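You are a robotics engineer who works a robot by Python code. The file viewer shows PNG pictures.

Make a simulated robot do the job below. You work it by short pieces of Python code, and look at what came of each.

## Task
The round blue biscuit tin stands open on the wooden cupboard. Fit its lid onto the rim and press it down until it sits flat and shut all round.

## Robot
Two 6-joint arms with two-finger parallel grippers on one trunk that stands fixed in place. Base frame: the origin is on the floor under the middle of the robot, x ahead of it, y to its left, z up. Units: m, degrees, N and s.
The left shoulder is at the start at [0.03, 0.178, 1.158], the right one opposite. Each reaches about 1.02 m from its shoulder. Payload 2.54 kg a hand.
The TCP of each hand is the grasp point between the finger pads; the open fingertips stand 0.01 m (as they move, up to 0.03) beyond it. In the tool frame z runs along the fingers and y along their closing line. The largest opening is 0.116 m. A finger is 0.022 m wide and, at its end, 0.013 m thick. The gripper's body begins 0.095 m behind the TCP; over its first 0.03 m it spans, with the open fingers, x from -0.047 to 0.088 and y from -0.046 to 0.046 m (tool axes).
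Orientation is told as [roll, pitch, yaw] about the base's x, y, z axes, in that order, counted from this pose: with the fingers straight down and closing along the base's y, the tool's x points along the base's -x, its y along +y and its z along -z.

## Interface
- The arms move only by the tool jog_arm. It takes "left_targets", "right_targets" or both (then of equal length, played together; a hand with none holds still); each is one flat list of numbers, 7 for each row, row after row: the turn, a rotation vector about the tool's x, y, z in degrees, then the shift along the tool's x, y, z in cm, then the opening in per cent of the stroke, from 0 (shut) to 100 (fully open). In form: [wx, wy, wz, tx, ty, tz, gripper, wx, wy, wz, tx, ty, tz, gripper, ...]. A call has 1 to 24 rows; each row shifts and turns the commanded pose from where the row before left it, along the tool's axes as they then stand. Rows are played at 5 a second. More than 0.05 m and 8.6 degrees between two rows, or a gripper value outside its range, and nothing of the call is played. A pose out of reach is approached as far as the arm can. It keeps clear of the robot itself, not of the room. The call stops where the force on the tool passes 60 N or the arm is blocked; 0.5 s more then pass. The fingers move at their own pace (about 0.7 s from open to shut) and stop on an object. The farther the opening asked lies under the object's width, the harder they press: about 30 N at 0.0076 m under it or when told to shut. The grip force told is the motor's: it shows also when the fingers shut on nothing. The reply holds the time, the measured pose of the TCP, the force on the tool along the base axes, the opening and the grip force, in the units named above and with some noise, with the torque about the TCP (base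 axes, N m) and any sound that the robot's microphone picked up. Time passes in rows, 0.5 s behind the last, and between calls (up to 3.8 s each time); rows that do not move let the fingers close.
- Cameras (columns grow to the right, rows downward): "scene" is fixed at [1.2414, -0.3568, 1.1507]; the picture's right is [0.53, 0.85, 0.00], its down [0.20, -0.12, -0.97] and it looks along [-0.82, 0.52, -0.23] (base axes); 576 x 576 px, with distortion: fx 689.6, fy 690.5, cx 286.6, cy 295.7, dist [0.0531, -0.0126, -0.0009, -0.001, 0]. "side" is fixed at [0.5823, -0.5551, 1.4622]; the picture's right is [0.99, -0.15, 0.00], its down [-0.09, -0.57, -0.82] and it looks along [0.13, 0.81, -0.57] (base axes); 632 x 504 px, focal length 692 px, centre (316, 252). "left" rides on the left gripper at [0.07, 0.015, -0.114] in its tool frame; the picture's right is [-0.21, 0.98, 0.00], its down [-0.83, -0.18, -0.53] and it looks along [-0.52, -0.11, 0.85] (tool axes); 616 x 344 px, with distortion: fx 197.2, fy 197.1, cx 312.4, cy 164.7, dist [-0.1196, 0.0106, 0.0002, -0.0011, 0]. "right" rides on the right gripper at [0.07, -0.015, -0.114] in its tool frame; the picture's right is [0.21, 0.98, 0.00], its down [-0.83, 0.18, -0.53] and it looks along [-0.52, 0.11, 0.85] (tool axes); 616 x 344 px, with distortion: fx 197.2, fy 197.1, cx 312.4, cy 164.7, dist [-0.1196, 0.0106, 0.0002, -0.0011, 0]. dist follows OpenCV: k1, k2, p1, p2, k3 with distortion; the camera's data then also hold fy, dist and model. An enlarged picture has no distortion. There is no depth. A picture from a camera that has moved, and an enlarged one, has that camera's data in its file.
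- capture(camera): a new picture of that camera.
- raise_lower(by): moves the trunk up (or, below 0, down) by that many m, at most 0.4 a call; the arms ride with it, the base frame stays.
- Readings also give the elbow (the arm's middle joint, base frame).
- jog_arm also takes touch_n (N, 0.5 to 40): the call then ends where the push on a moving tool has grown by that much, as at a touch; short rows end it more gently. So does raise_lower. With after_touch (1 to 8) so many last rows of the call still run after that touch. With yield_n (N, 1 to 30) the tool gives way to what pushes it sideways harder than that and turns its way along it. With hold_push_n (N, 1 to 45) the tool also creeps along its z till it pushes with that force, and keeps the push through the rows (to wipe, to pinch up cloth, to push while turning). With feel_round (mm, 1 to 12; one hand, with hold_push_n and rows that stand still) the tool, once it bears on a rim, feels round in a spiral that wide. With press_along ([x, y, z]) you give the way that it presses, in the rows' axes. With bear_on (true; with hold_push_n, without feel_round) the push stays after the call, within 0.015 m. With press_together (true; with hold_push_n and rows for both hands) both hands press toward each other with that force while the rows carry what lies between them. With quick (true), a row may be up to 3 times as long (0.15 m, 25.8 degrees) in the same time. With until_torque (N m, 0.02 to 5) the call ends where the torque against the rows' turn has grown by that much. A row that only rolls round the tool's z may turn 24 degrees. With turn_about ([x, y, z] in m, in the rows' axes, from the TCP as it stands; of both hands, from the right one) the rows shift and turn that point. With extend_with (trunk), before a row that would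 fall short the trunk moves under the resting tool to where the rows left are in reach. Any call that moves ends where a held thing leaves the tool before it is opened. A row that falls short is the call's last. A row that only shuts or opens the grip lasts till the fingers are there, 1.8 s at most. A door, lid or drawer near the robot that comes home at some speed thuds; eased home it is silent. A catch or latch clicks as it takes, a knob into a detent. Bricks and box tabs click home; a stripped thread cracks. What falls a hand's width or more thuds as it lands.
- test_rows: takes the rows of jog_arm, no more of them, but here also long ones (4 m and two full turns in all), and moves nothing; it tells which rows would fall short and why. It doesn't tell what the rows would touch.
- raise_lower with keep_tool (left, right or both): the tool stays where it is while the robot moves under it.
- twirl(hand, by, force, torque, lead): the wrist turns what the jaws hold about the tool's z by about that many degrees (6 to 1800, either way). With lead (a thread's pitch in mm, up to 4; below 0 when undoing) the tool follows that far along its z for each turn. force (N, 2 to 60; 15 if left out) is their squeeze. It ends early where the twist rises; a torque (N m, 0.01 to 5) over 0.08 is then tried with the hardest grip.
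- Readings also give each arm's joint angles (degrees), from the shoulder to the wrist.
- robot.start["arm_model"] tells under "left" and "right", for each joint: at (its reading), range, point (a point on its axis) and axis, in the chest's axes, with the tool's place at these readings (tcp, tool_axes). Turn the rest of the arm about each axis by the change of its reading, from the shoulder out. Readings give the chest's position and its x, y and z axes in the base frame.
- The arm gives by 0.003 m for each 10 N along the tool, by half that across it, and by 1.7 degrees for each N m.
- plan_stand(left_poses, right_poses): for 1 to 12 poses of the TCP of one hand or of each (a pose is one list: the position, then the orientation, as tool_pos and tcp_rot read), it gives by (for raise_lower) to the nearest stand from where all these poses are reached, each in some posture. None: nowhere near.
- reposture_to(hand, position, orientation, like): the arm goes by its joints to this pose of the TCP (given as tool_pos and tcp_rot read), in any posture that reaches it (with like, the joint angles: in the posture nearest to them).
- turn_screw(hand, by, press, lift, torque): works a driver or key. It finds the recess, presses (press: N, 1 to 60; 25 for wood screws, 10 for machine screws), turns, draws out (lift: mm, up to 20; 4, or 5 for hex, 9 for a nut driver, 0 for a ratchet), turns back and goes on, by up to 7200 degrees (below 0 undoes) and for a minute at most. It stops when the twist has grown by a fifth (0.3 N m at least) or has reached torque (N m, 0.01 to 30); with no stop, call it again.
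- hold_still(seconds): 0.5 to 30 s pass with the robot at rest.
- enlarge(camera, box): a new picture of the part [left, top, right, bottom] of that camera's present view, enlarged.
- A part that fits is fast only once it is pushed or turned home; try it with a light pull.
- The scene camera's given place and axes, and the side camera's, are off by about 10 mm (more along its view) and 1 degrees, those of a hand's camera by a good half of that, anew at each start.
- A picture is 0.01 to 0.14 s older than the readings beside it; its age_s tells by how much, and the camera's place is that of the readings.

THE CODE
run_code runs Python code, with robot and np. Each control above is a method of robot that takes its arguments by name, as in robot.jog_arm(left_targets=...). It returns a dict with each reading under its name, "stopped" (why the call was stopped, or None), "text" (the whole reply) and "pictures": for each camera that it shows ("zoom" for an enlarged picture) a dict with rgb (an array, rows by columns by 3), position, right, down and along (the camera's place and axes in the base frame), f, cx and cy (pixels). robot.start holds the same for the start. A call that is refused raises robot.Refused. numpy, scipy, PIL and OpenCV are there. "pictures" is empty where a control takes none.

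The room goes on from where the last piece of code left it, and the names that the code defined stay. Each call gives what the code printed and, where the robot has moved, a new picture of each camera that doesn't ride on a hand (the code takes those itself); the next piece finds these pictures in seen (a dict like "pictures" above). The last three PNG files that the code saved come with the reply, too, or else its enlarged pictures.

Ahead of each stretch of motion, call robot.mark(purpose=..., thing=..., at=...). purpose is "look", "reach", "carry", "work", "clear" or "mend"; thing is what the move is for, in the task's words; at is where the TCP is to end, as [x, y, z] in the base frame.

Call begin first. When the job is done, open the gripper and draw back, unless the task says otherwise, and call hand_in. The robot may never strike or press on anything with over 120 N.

Request:
begin()

```text
The code runs in /workdir/runs/start0.
clock: 0.0
left_tool_pos: [0.4884, 0.2503, 1.1352]
left_tcp_rot: [0.0, 0.0, 0.0]
left_ft_force: [0.0, 1.1, -1.0]
left_moment: [-0.03, -0.04, -0.01]
left_width: 0.116
left_grasp_force: 0.0
left_joint angles: [8.9, 9.6, 0.0, 112.3, 0.0, 89.9, -8.9]
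left_elbow: [0.0899, 0.1866, 1.5063]
right_tool_pos: [0.469, -0.1614, 1.1454]
right_tcp_rot: [0.0, 0.1, 0.0]
right_ft_force: [-0.8, 0.1, -0.8]
right_moment: [0.01, 0.0, -0.02]
right_width: 0.1162
right_grasp_force: 0.0
right_joint angles: [-2.2, 5.0, 0.0, 111.1, 0.0, 89.9, 2.2]
right_elbow: [0.0609, -0.1771, 1.5116]
trunk travel left (down, up): [-0.206, 0.334]
chest position: [0.0029, 0.0008, 1.1563]
chest axes: [[1.0, 0.0002, -0.0023], [-0.0002, 1.0, -0.0002], [0.0023, 0.0002, 1.0]]
at 0 s; pictures: scene, side
```

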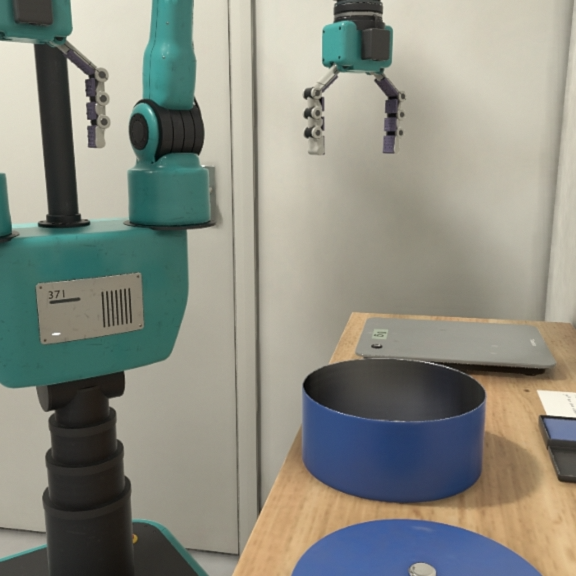

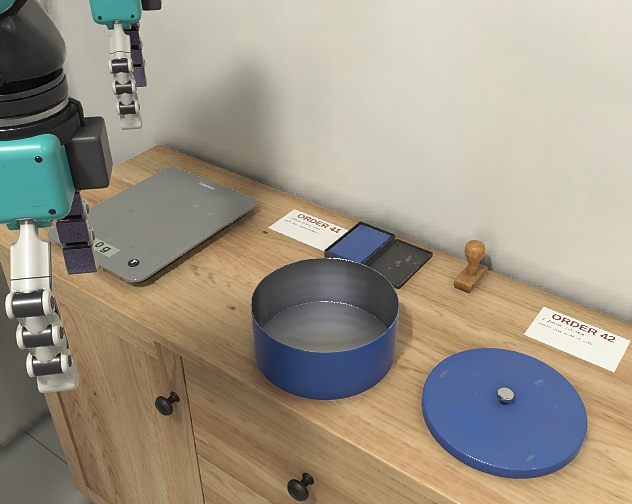

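```python
from PIL import Image
import cv2
print(robot.start.keys())
for k,v in robot.start['pictures'].items():
    print(k,{a:b for a,b in v.items() if a!='rgb'})
print(robot.start['arm_model'])
z1=robot.enlarge(camera='side',box=[410,335,600,490])['pictures']['zoom']
z2=robot.enlarge(camera='side',box=[235,245,415,410])['pictures']['zoom']
z3=robot.enlarge(camera='scene',box=[280,340,560,576])['pictures']['zoom']
for i,z in enumerate([z1,z2,z3]):
    print({a:b for a,b in z.items() if a!='rgb'},z['rgb'].shape)
    Image.fromarray(z['rgb']).save(f'z{i}.png')
```

```text
dict_keys(['stopped', 'text', 'clock', 'left_tool_pos', 'left_tcp_rot', 'left_ft_force', 'left_moment', 'left_width', 'left_grasp_force', 'left_joint angles', 'left_elbow', 'right_tool_pos', 'right_tcp_rot', 'right_ft_force', 'right_moment', 'right_width', 'right_grasp_force', 'right_joint angles', 'right_elbow', 'trunk travel left (down, up)', 'chest position', 'chest axes', 'pictures', 'arm_model'])
scene {'position': array([ 1.2414, -0.3568,  1.1507]), 'right': array([0.534 , 0.8455, 0.    ]), 'down': array([ 0.195 , -0.1231, -0.973 ]), 'along': array([-0.8227,  0.5196, -0.2306]), 'f': 689.6, 'cx': 286.6, 'cy': 295.7, 'fy': 690.5, 'dist': array([ 0.0531, -0.0126, -0.0009, -0.001 ,  0.    ]), 'model': 'radial', 'age_s': 0.104}
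right {'position': array([ 0.3972, -0.1776,  1.2608]), 'right': array([-0.2149,  0.9766,  0.0027]), 'down': array([0.8269, 0.1804, 0.5327]), 'along': array([ 0.5197,  0.1167, -0.8463]), 'f': 197.2, 'cx': 312.4, 'cy': 164.7, 'fy': 197.1, 'dist': array([-0.1196,  0.0106,  0.0002, -0.0011,  0.    ]), 'model': 'radial', 'age_s': 0.116}
left {'position': array([0.4192, 0.265 , 1.2492]), 'right': array([ 2.149e-01,  9.766e-01, -8.000e-04]), 'down': array([ 0.8269, -0.1816,  0.5323]), 'along': array([ 0.5197, -0.1151, -0.8466]), 'f': 197.2, 'cx': 312.4, 'cy': 164.7, 'fy': 197.1, 'dist': array([-0.1196,  0.0106,  0.0002, -0.0011,  0.    ]), 'model': 'radial', 'age_s': 0.123}
side {'position': array([ 0.5823, -0.5551,  1.4622]), 'right': array([ 0.9882, -0.1533,  0.    ]), 'down': array([-0.088 , -0.5672, -0.8189]), 'along': array([ 0.1255,  0.8092, -0.574 ]), 'f': 692.4, 'cx': 316.0, 'cy': 252.0, 'age_s': 0.098}
{'left': {'at': [8.9, 9.63, 0.0, 112.3, 0.01, 89.91, -8.89], 'range': [[-129.0, 129.0], [-52.0, 84.0], [0.0, 0.0], [28.0, 167.0], [-164.0, 164.0], [-115.0, 115.0], [-172.0, 172.0]], 'point': [[0.0277, 0.1779, -0.1623], [0.0273, 0.1779, 0.0014], [0.0446, 0.1806, 0.106], [0.0849, 0.1869, 0.3502], [0.3836, 0.2337, 0.227], [0.4824, 0.2492, 0.2272], [0.4826, 0.2492, 0.1622]], 'axis': [[-0.0023, -0.0002, 1.0], [0.0, 0.0, 0.0], [0.0, 0.0, 0.0], [0.0, 0.0, 0.0], [-0.988, -0.1547, -0.0023], [-0.1547, 0.988, -0.0003], [-0.0039, -0.0003, 1.0]], 'slides': [False, False, False, False, False, False, False], 'tcp': [0.4833, 0.2492, -0.0178], 'tool_axes': [[-1.0, -0.0002, -0.0039], [-0.0002, 1.0, 0.0003], [0.0039, 0.0003, -1.0]]}, 'right': {'at': [-2.18, 5.03, 0.0, 111.1, -0.01, 89.92, 2.17], 'range': [[-129.0, 129.0], [-52.0, 84.0], [0.0, 0.0], [28.0, 167.0], [-164.0, 164.0], [-115.0,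 115.0], [-172.0, 172.0]], 'point': [[0.0277, -0.1784, -0.1624], [0.0273, -0.1784, 0.0013], [0.0363, -0.1781, 0.107], [0.0575, -0.1773, 0.3536], [0.362, -0.1657, 0.2368], [0.462, -0.1619, 0.2371], [0.4622, -0.1618, 0.1721]], 'axis': [[0.0023, 0.0002, -1.0], [0.0, 0.0, 0.0], [0.0, 0.0, 0.0], [0.0, 0.0, 0.0], [0.9993, 0.0381, 0.0023], [-0.0381, 0.9993, 0.0], [0.0038, 0.0001, -1.0]], 'slides': [False, False, False, False, False, False, False], 'tcp': [0.4629, -0.1618, -0.0079], 'tool_axes': [[-1.0, -0.0002, -0.0038], [-0.0002, 1.0, 0.0001], [0.0038, 0.0001, -1.0]]}}
{'position': array([ 0.5823, -0.5551,  1.4622]), 'right': array([ 0.9882, -0.1533,  0.    ]), 'down': array([-0.088 , -0.5672, -0.8189]), 'along': array([ 0.1255,  0.8092, -0.574 ]), 'f': 2251.3, 'cx': -298.6, 'cy': -269.9, 'age_s': 0.098} (504, 632, 3)
{'position': array([ 0.5823, -0.5551,  1.4622]), 'right': array([ 0.9882, -0.1533,  0.    ]), 'down': array([-0.088 , -0.5672, -0.8189]), 'along': array([ 0.1255,  0.8092, -0.574 ]), 'f': 2114.9, 'cx': 288.5, 'cy': 21.4, 'age_s': 0.098} (504, 632, 3)
{'position': array([ 1.2414, -0.3568,  1.1507]), 'right': array([0.534 , 0.8455, 0.    ]), 'down': array([ 0.195 , -0.1231, -0.973 ]), 'along': array([-0.8227,  0.5196, -0.2306]), 'f': 1428.1, 'cx': 13.6, 'cy': -33.5, 'age_s': 0.104} (576, 576, 3)
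at 0 s; pictures: z0.png, z1.png, z2.png
```

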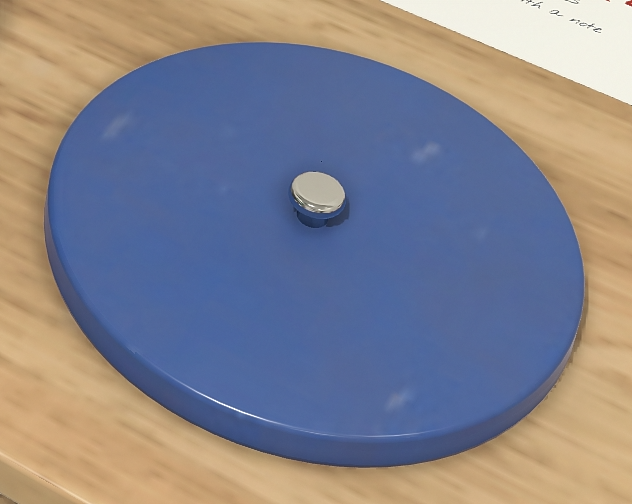

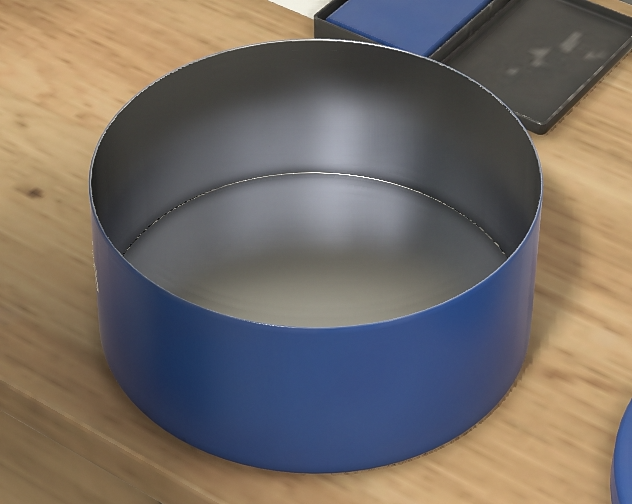

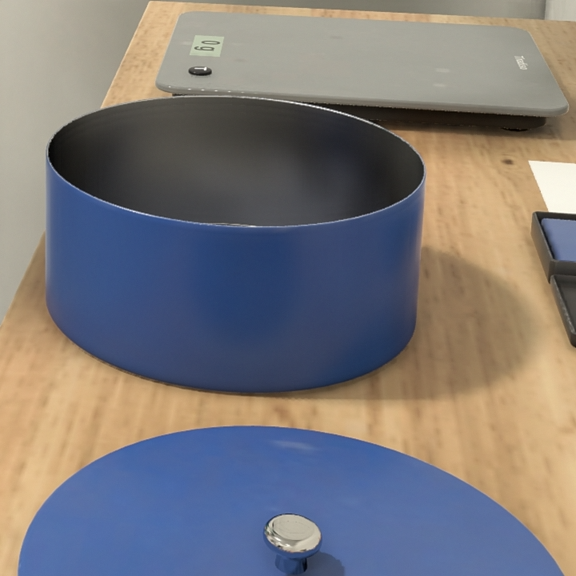

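```python
def ray(p,u,v):
    fy=p.get('fy',p['f'])
    if 'dist' in p and p['dist'] is not None:
        K=np.array([[p['f'],0,p['cx']],[0,fy,p['cy']],[0,0,1]])
        x,y=cv2.undistortPointsIter(np.array([[[u,v]]],float),K,np.array(p['dist'],float),None,None,(3,100,1e-10))[0,0]
    else:
        x=(u-p['cx'])/p['f'];y=(v-p['cy'])/fy
    d=p['along']+x*p['right']+y*p['down']
    return p['position'],d/np.linalg.norm(d)
def proj(p,P):
    P=np.atleast_2d(P)-p['position']
    c=np.stack([P@p['right'],P@p['down'],P@p['along']],1)
    fy=p.get('fy',p['f'])
    K=np.array([[p['f'],0,p['cx']],[0,fy,p['cy']],[0,0,1]])
    d=np.array(p['dist'],float) if 'dist' in p else np.zeros(5)
    return cv2.projectPoints(c,np.zeros(3),np.zeros(3),K,d)[0][:,0]
def tri(rs):
    A=np.zeros((3,3));b=np.zeros(3)
    for o,d in rs:
        M=np.eye(3)-np.outer(d,d);A+=M;b+=M@o
    X=np.linalg.solve(A,b)
    return X,[np.linalg.norm(np.cross(X-o,d)) for o,d in rs]
def onz(p,u,v,z):
    o,d=ray(p,u,v);return o+d*(z-o[2])/d[2]
print(tri([ray(z1,319,189),ray(z3,293,527)]))
r0=robot.capture(camera='right')['pictures']['right']
l0=robot.capture(camera='left')['pictures']['left']
Image.fromarray(r0['rgb']).resize((1232,688),Image.LANCZOS).save('r0.png')
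Image.fromarray(l0['rgb']).resize((1232,688),Image.LANCZOS).save('l0.png')
```

```text
(array([ 0.90103857, -0.01197668,  0.83120993]), [np.float64(0.008841817991244283), np.float64(0.00884181799124438)])
at 0 s; pictures: r0.png, l0.png
```

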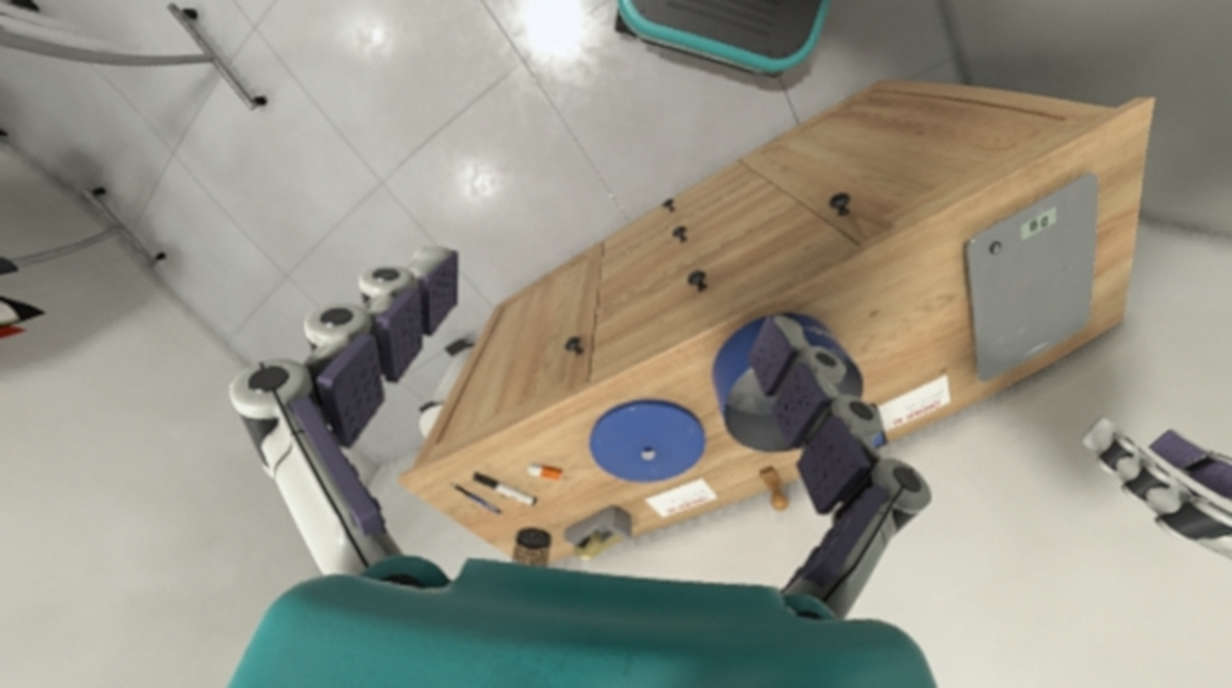

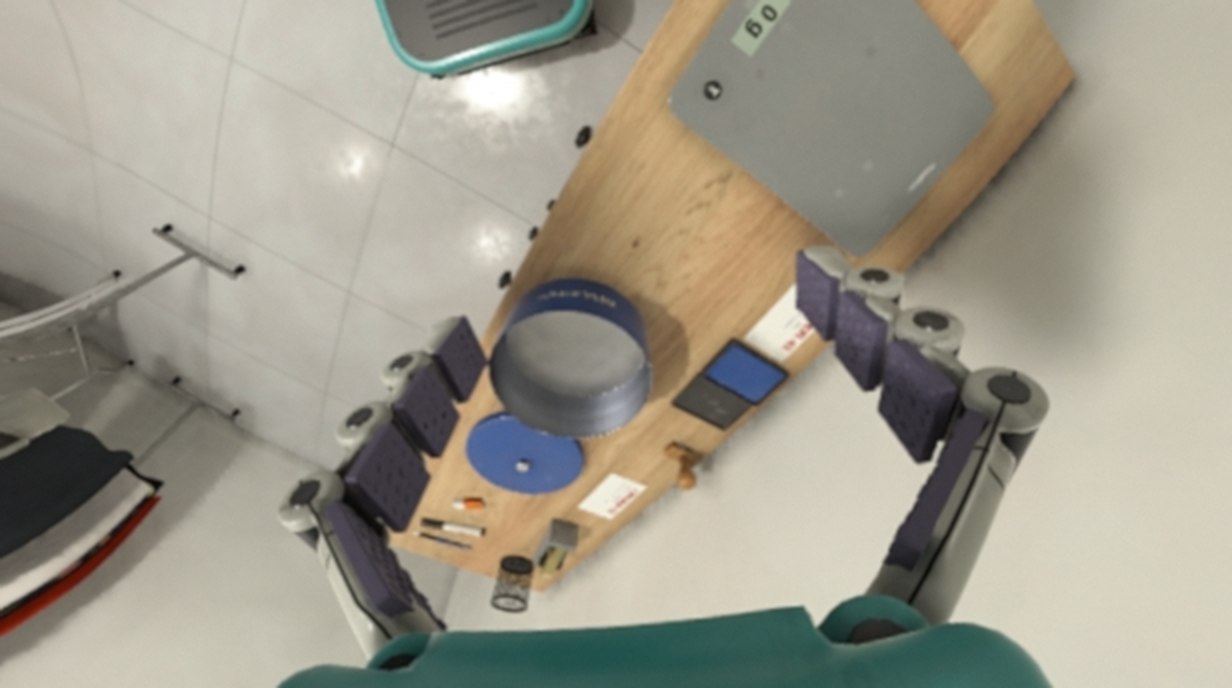

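```python
def zoom(cam,box,name=None,scale=1):
    z=robot.enlarge(camera=cam,box=box)['pictures']['zoom']
    if name:
        im=Image.fromarray(z['rgb'])
        if scale!=1: im=im.resize((int(im.width*scale),int(im.height*scale)),Image.LANCZOS)
        im.save(name)
    return z
zl1=zoom('left',[215,130,415,260],'a.png',2)
zr1=zoom('right',[280,150,480,270],'b.png',2)
zs1=zoom('side',[255,190,505,310],'c.png',2)
for z in (zl1,zr1,zs1): print({a:b for a,b in z.items() if a!='rgb'},z['rgb'].shape)
```

```text
{'position': array([0.4192, 0.265 , 1.2492]), 'right': array([ 2.149e-01,  9.766e-01, -8.000e-04]), 'down': array([ 0.8269, -0.1816,  0.5323]), 'along': array([ 0.5197, -0.1151, -0.8466]), 'f': 494.0, 'cx': 299.6, 'cy': 90.6, 'age_s': 0.123} (346, 616, 3)
{'position': array([ 0.3972, -0.1776,  1.2608]), 'right': array([-0.2149,  0.9766,  0.0027]), 'down': array([0.8269, 0.1804, 0.5327]), 'along': array([ 0.5197,  0.1167, -0.8463]), 'f': 488.1, 'cx': 105.5, 'cy': 40.5, 'age_s': 0.116} (346, 616, 3)
{'position': array([ 0.5823, -0.5551,  1.4622]), 'right': array([ 0.9882, -0.1533,  0.    ]), 'down': array([-0.088 , -0.5672, -0.8189]), 'along': array([ 0.1255,  0.8092, -0.574 ]), 'f': 1750.3, 'cx': 154.2, 'cy': 257.1, 'age_s': 0.098} (504, 632, 3)
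at 0 s; pictures: a.png, b.png, c.png
```

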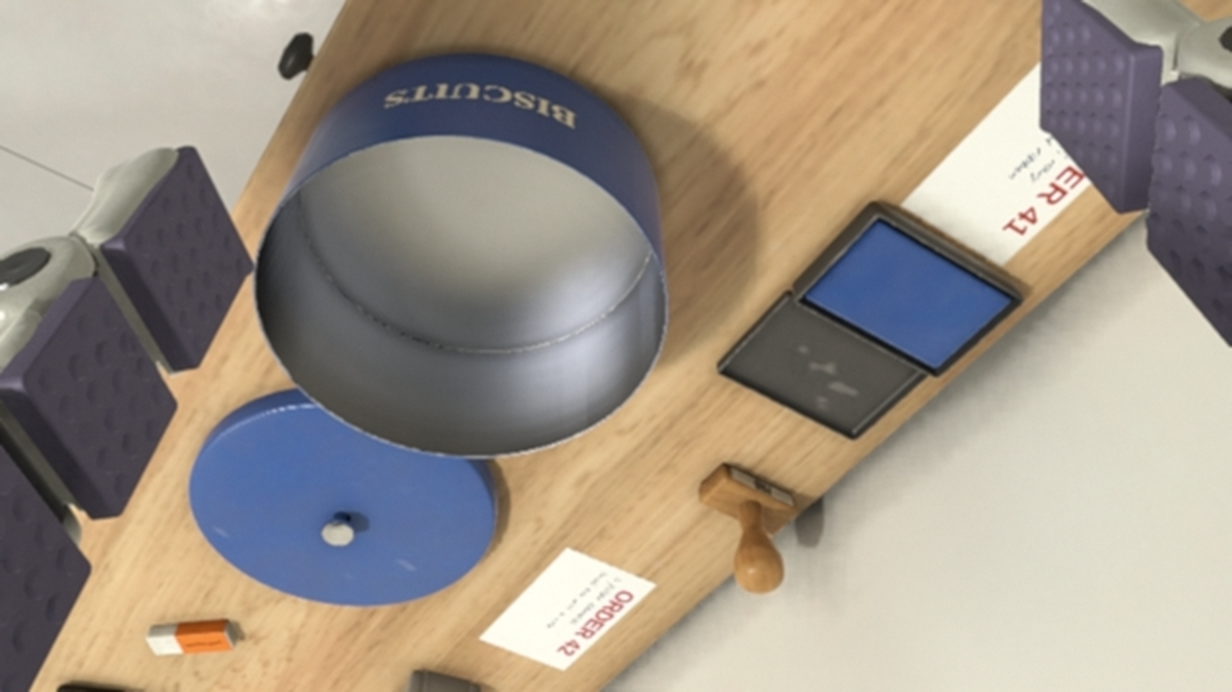

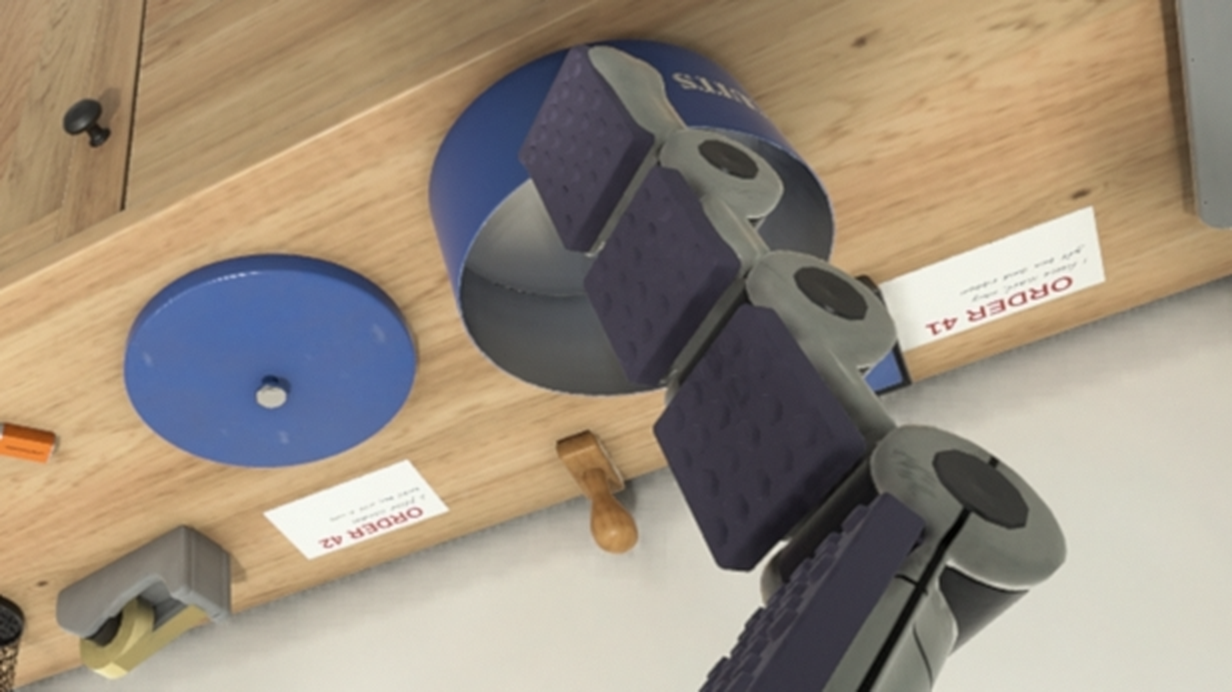

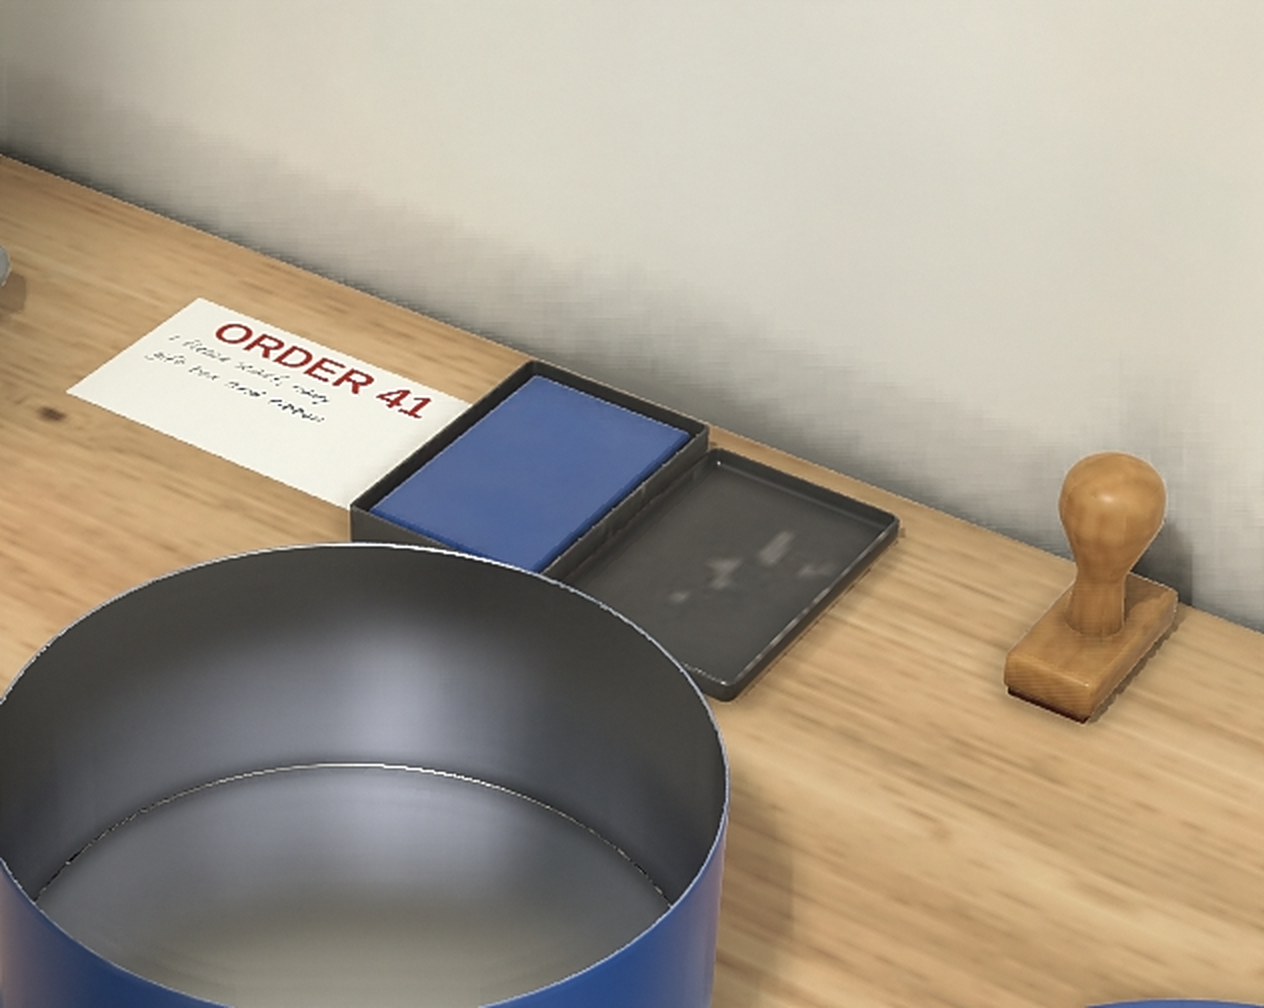

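```python
zs2=zoom('side',[80,130,300,300],'a.png',2)
zs3=zoom('side',[490,290,632,400],'b.png',2)
zc1=zoom('scene',[336,290,576,500],'c.png',2)
```

```text
at 0 s; pictures: a.png, b.png, c.png
```

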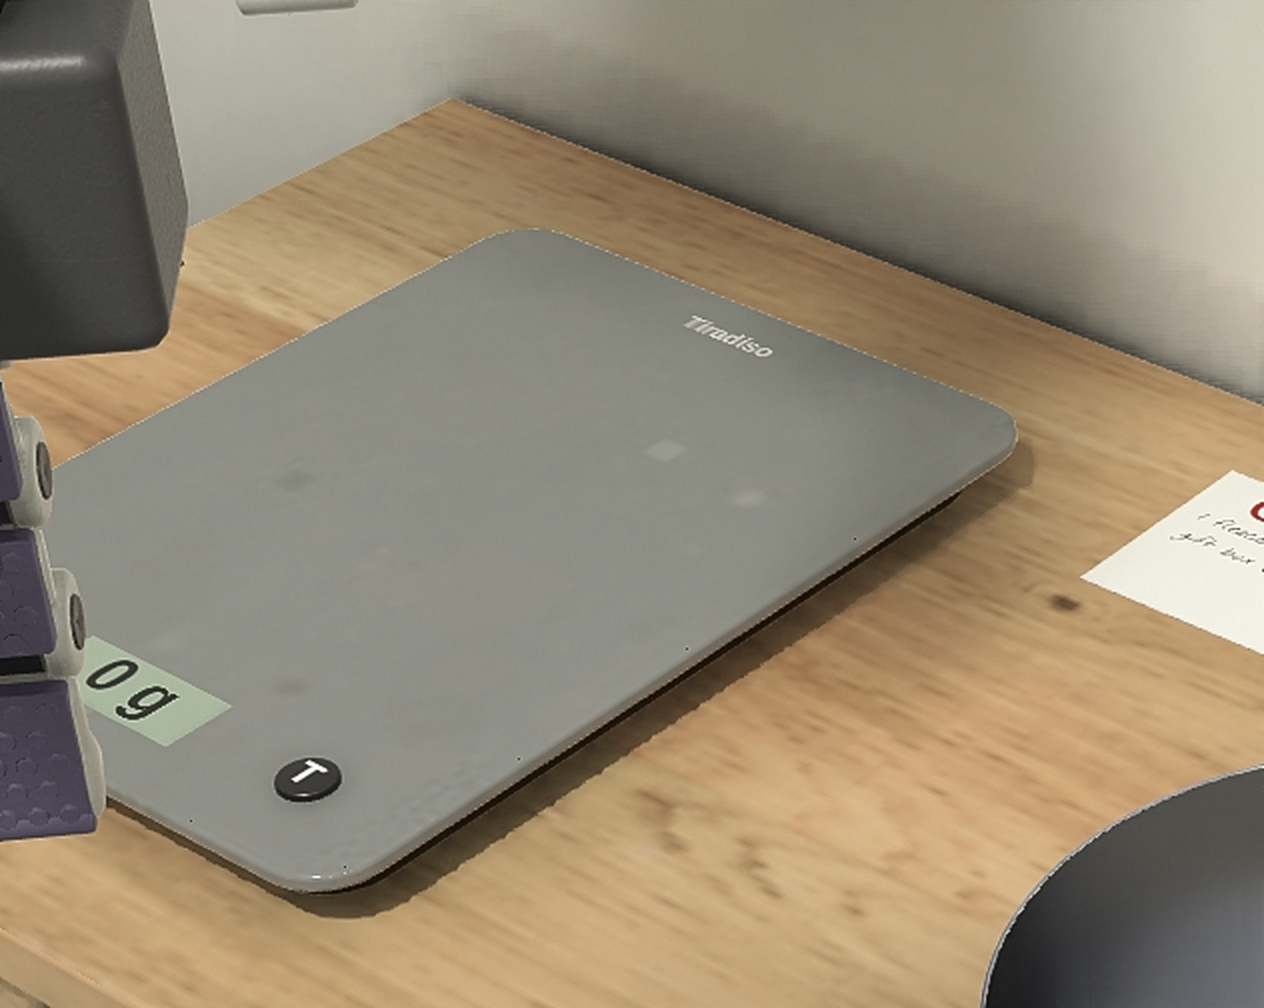

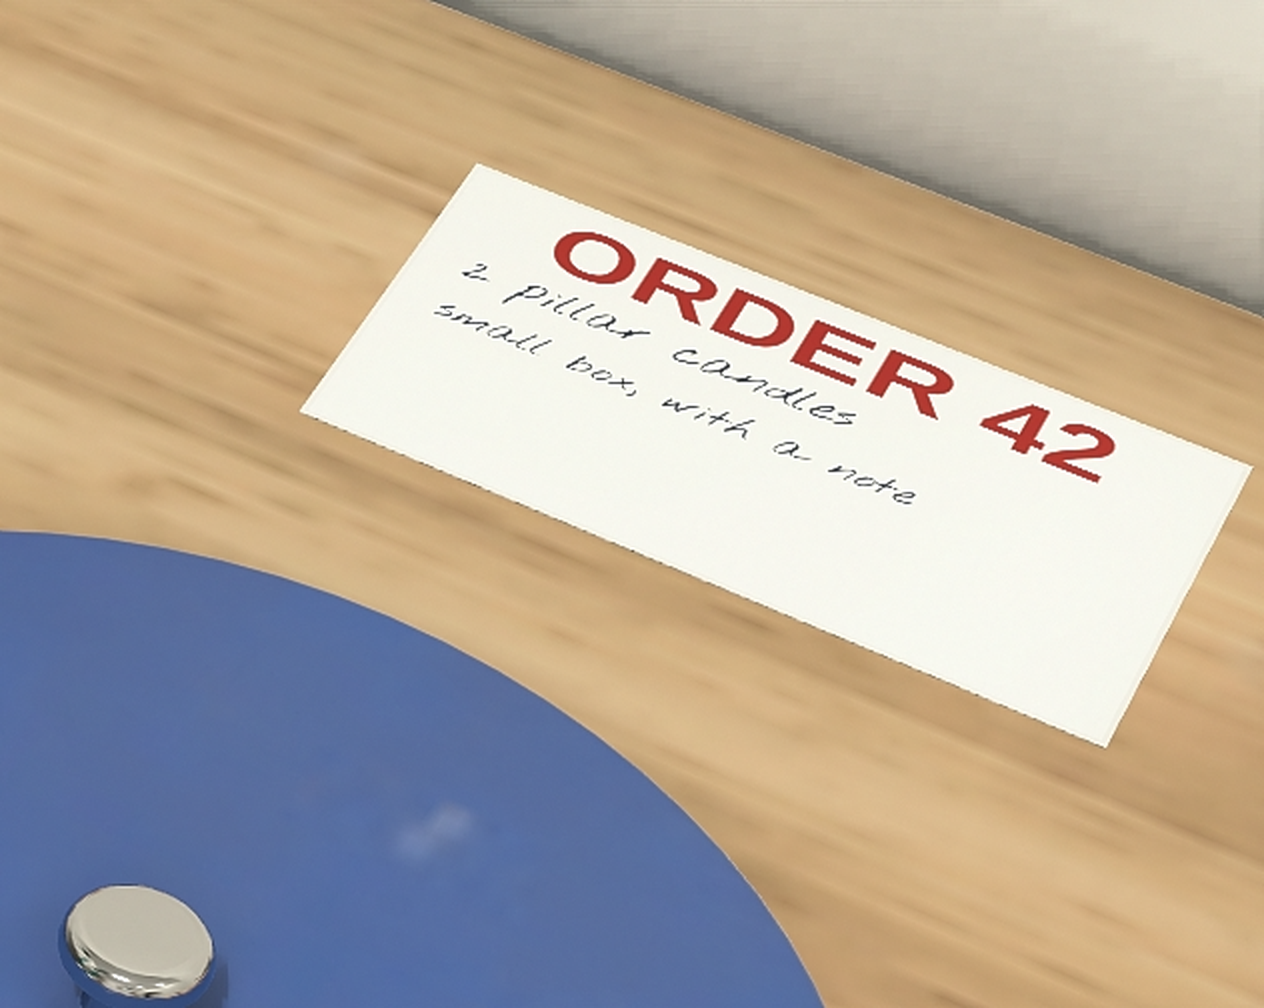

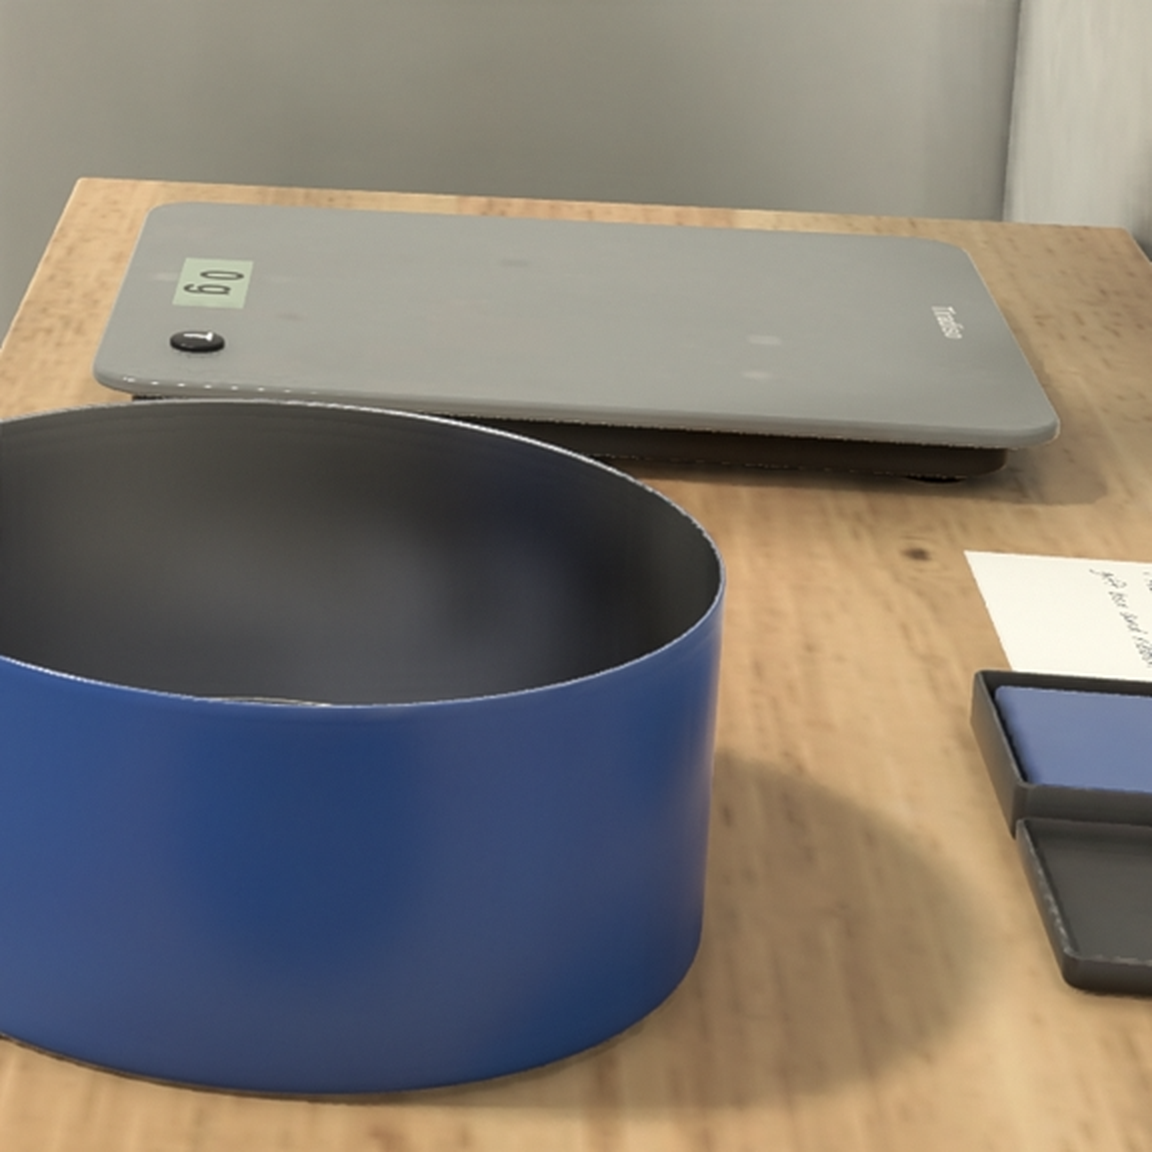

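```python
zl2=zoom('left',[270,10,550,160],'a.png',2)
zr2=zoom('right',[330,40,590,200],'b.png',2)
zs4=zoom('side',[130,350,340,504],'c.png',2)
```

```text
at 0 s; pictures: a.png, b.png, c.png
```

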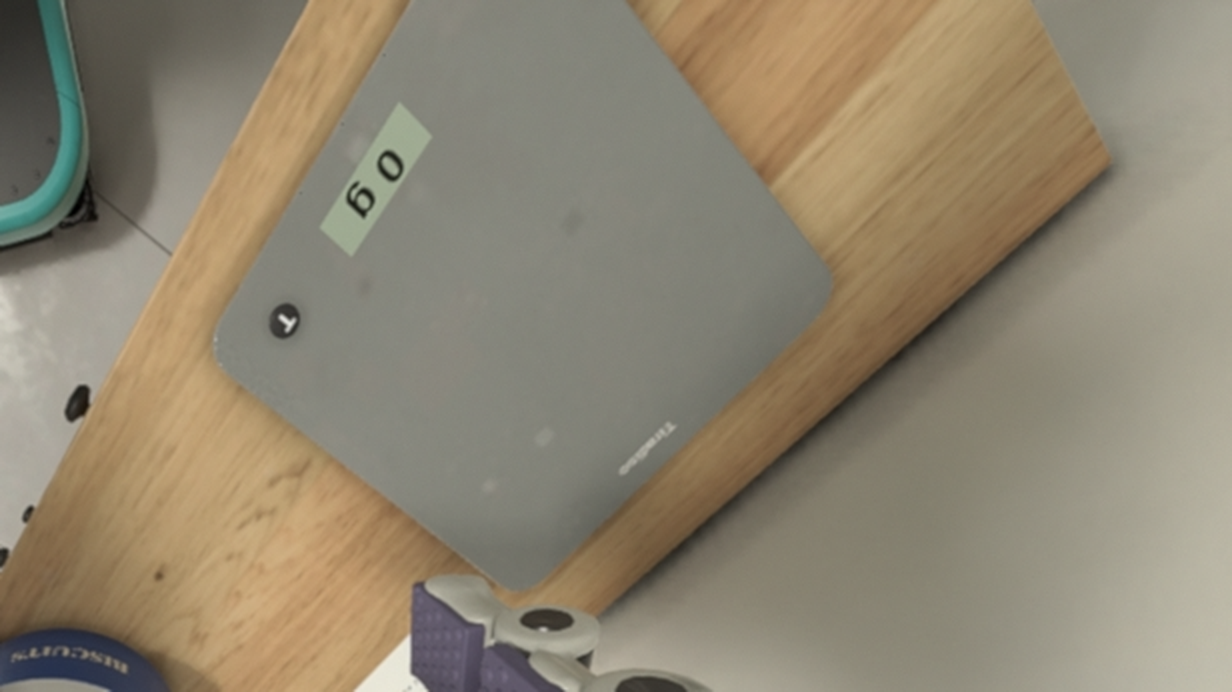

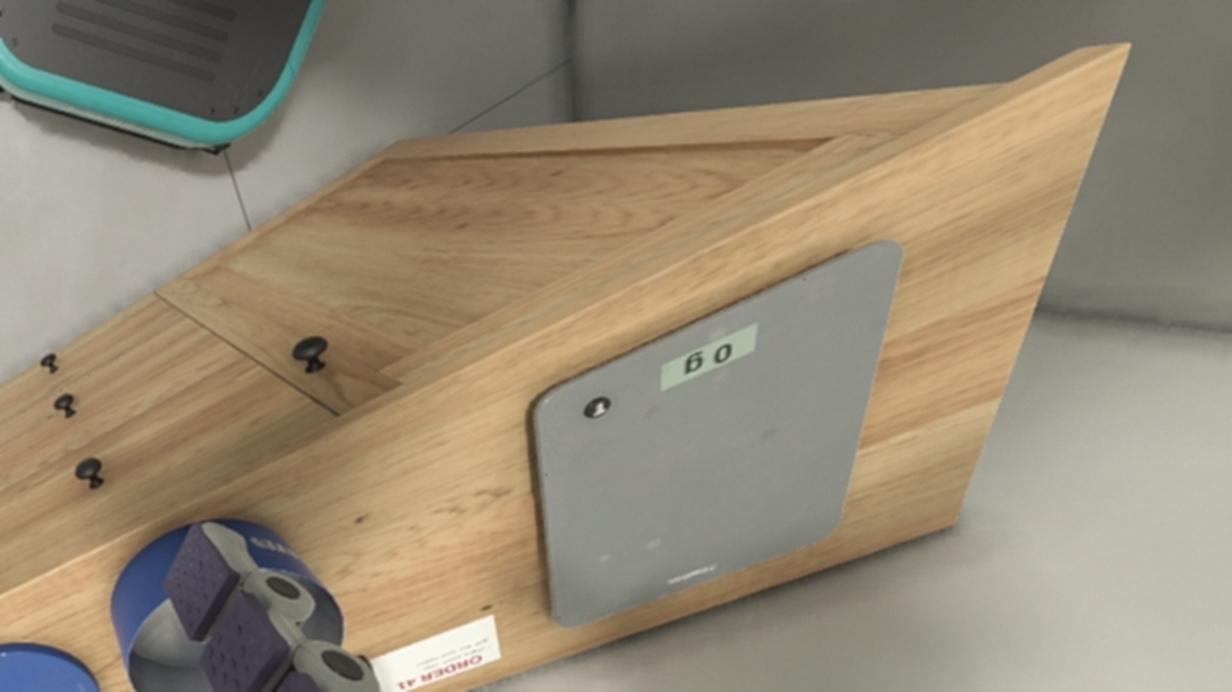

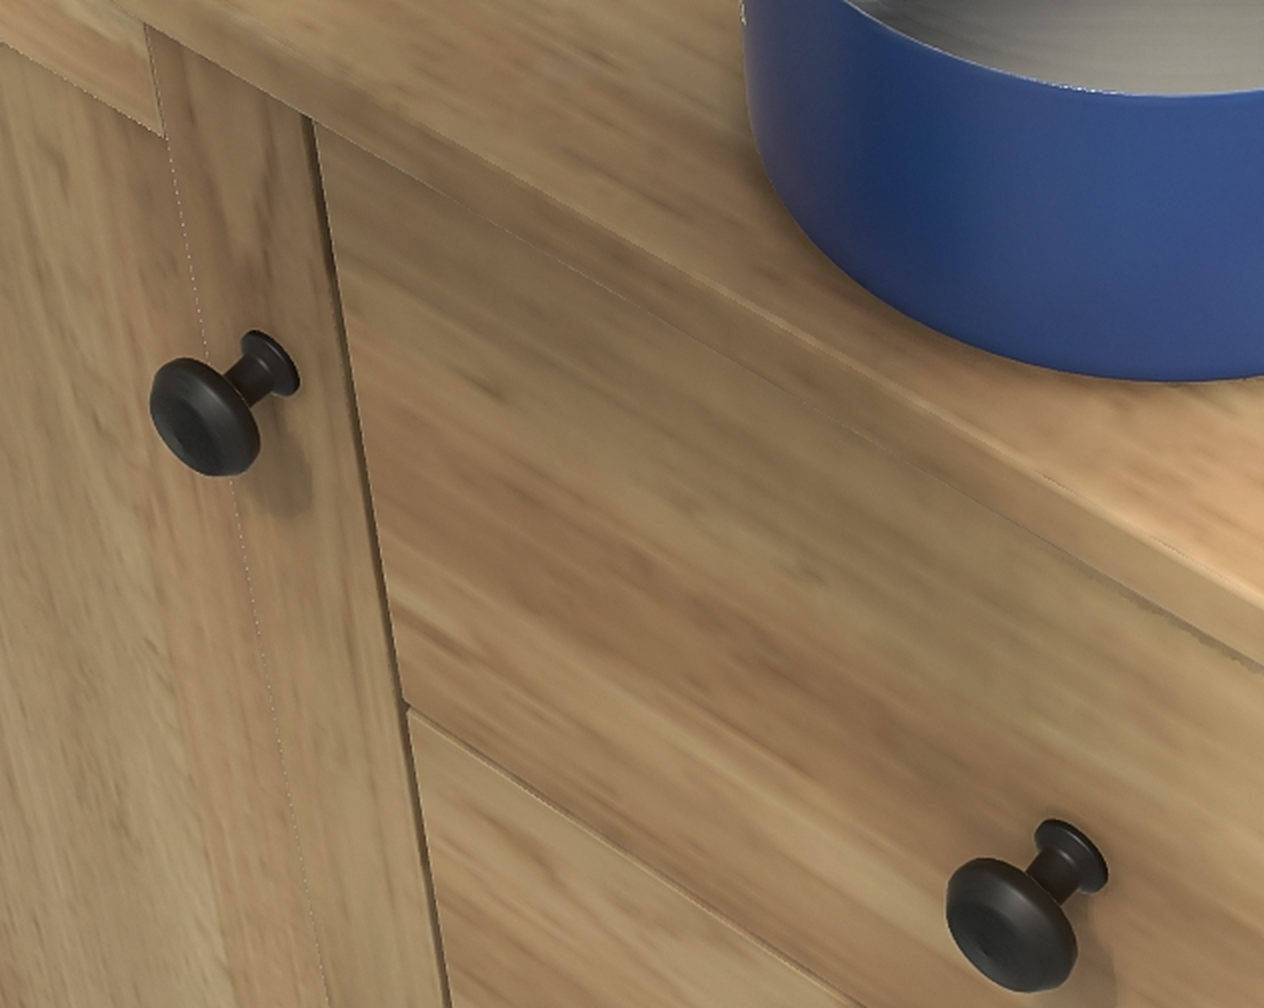

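```python
zc2=zoom('scene',[290,50,420,180],'a.png',2)
zs5=zoom('side',[0,180,140,400],'b.png',2)
zs6=zoom('side',[70,30,190,140],'c.png',2)
```

```text
at 0 s; pictures: a.png, b.png, c.png
```

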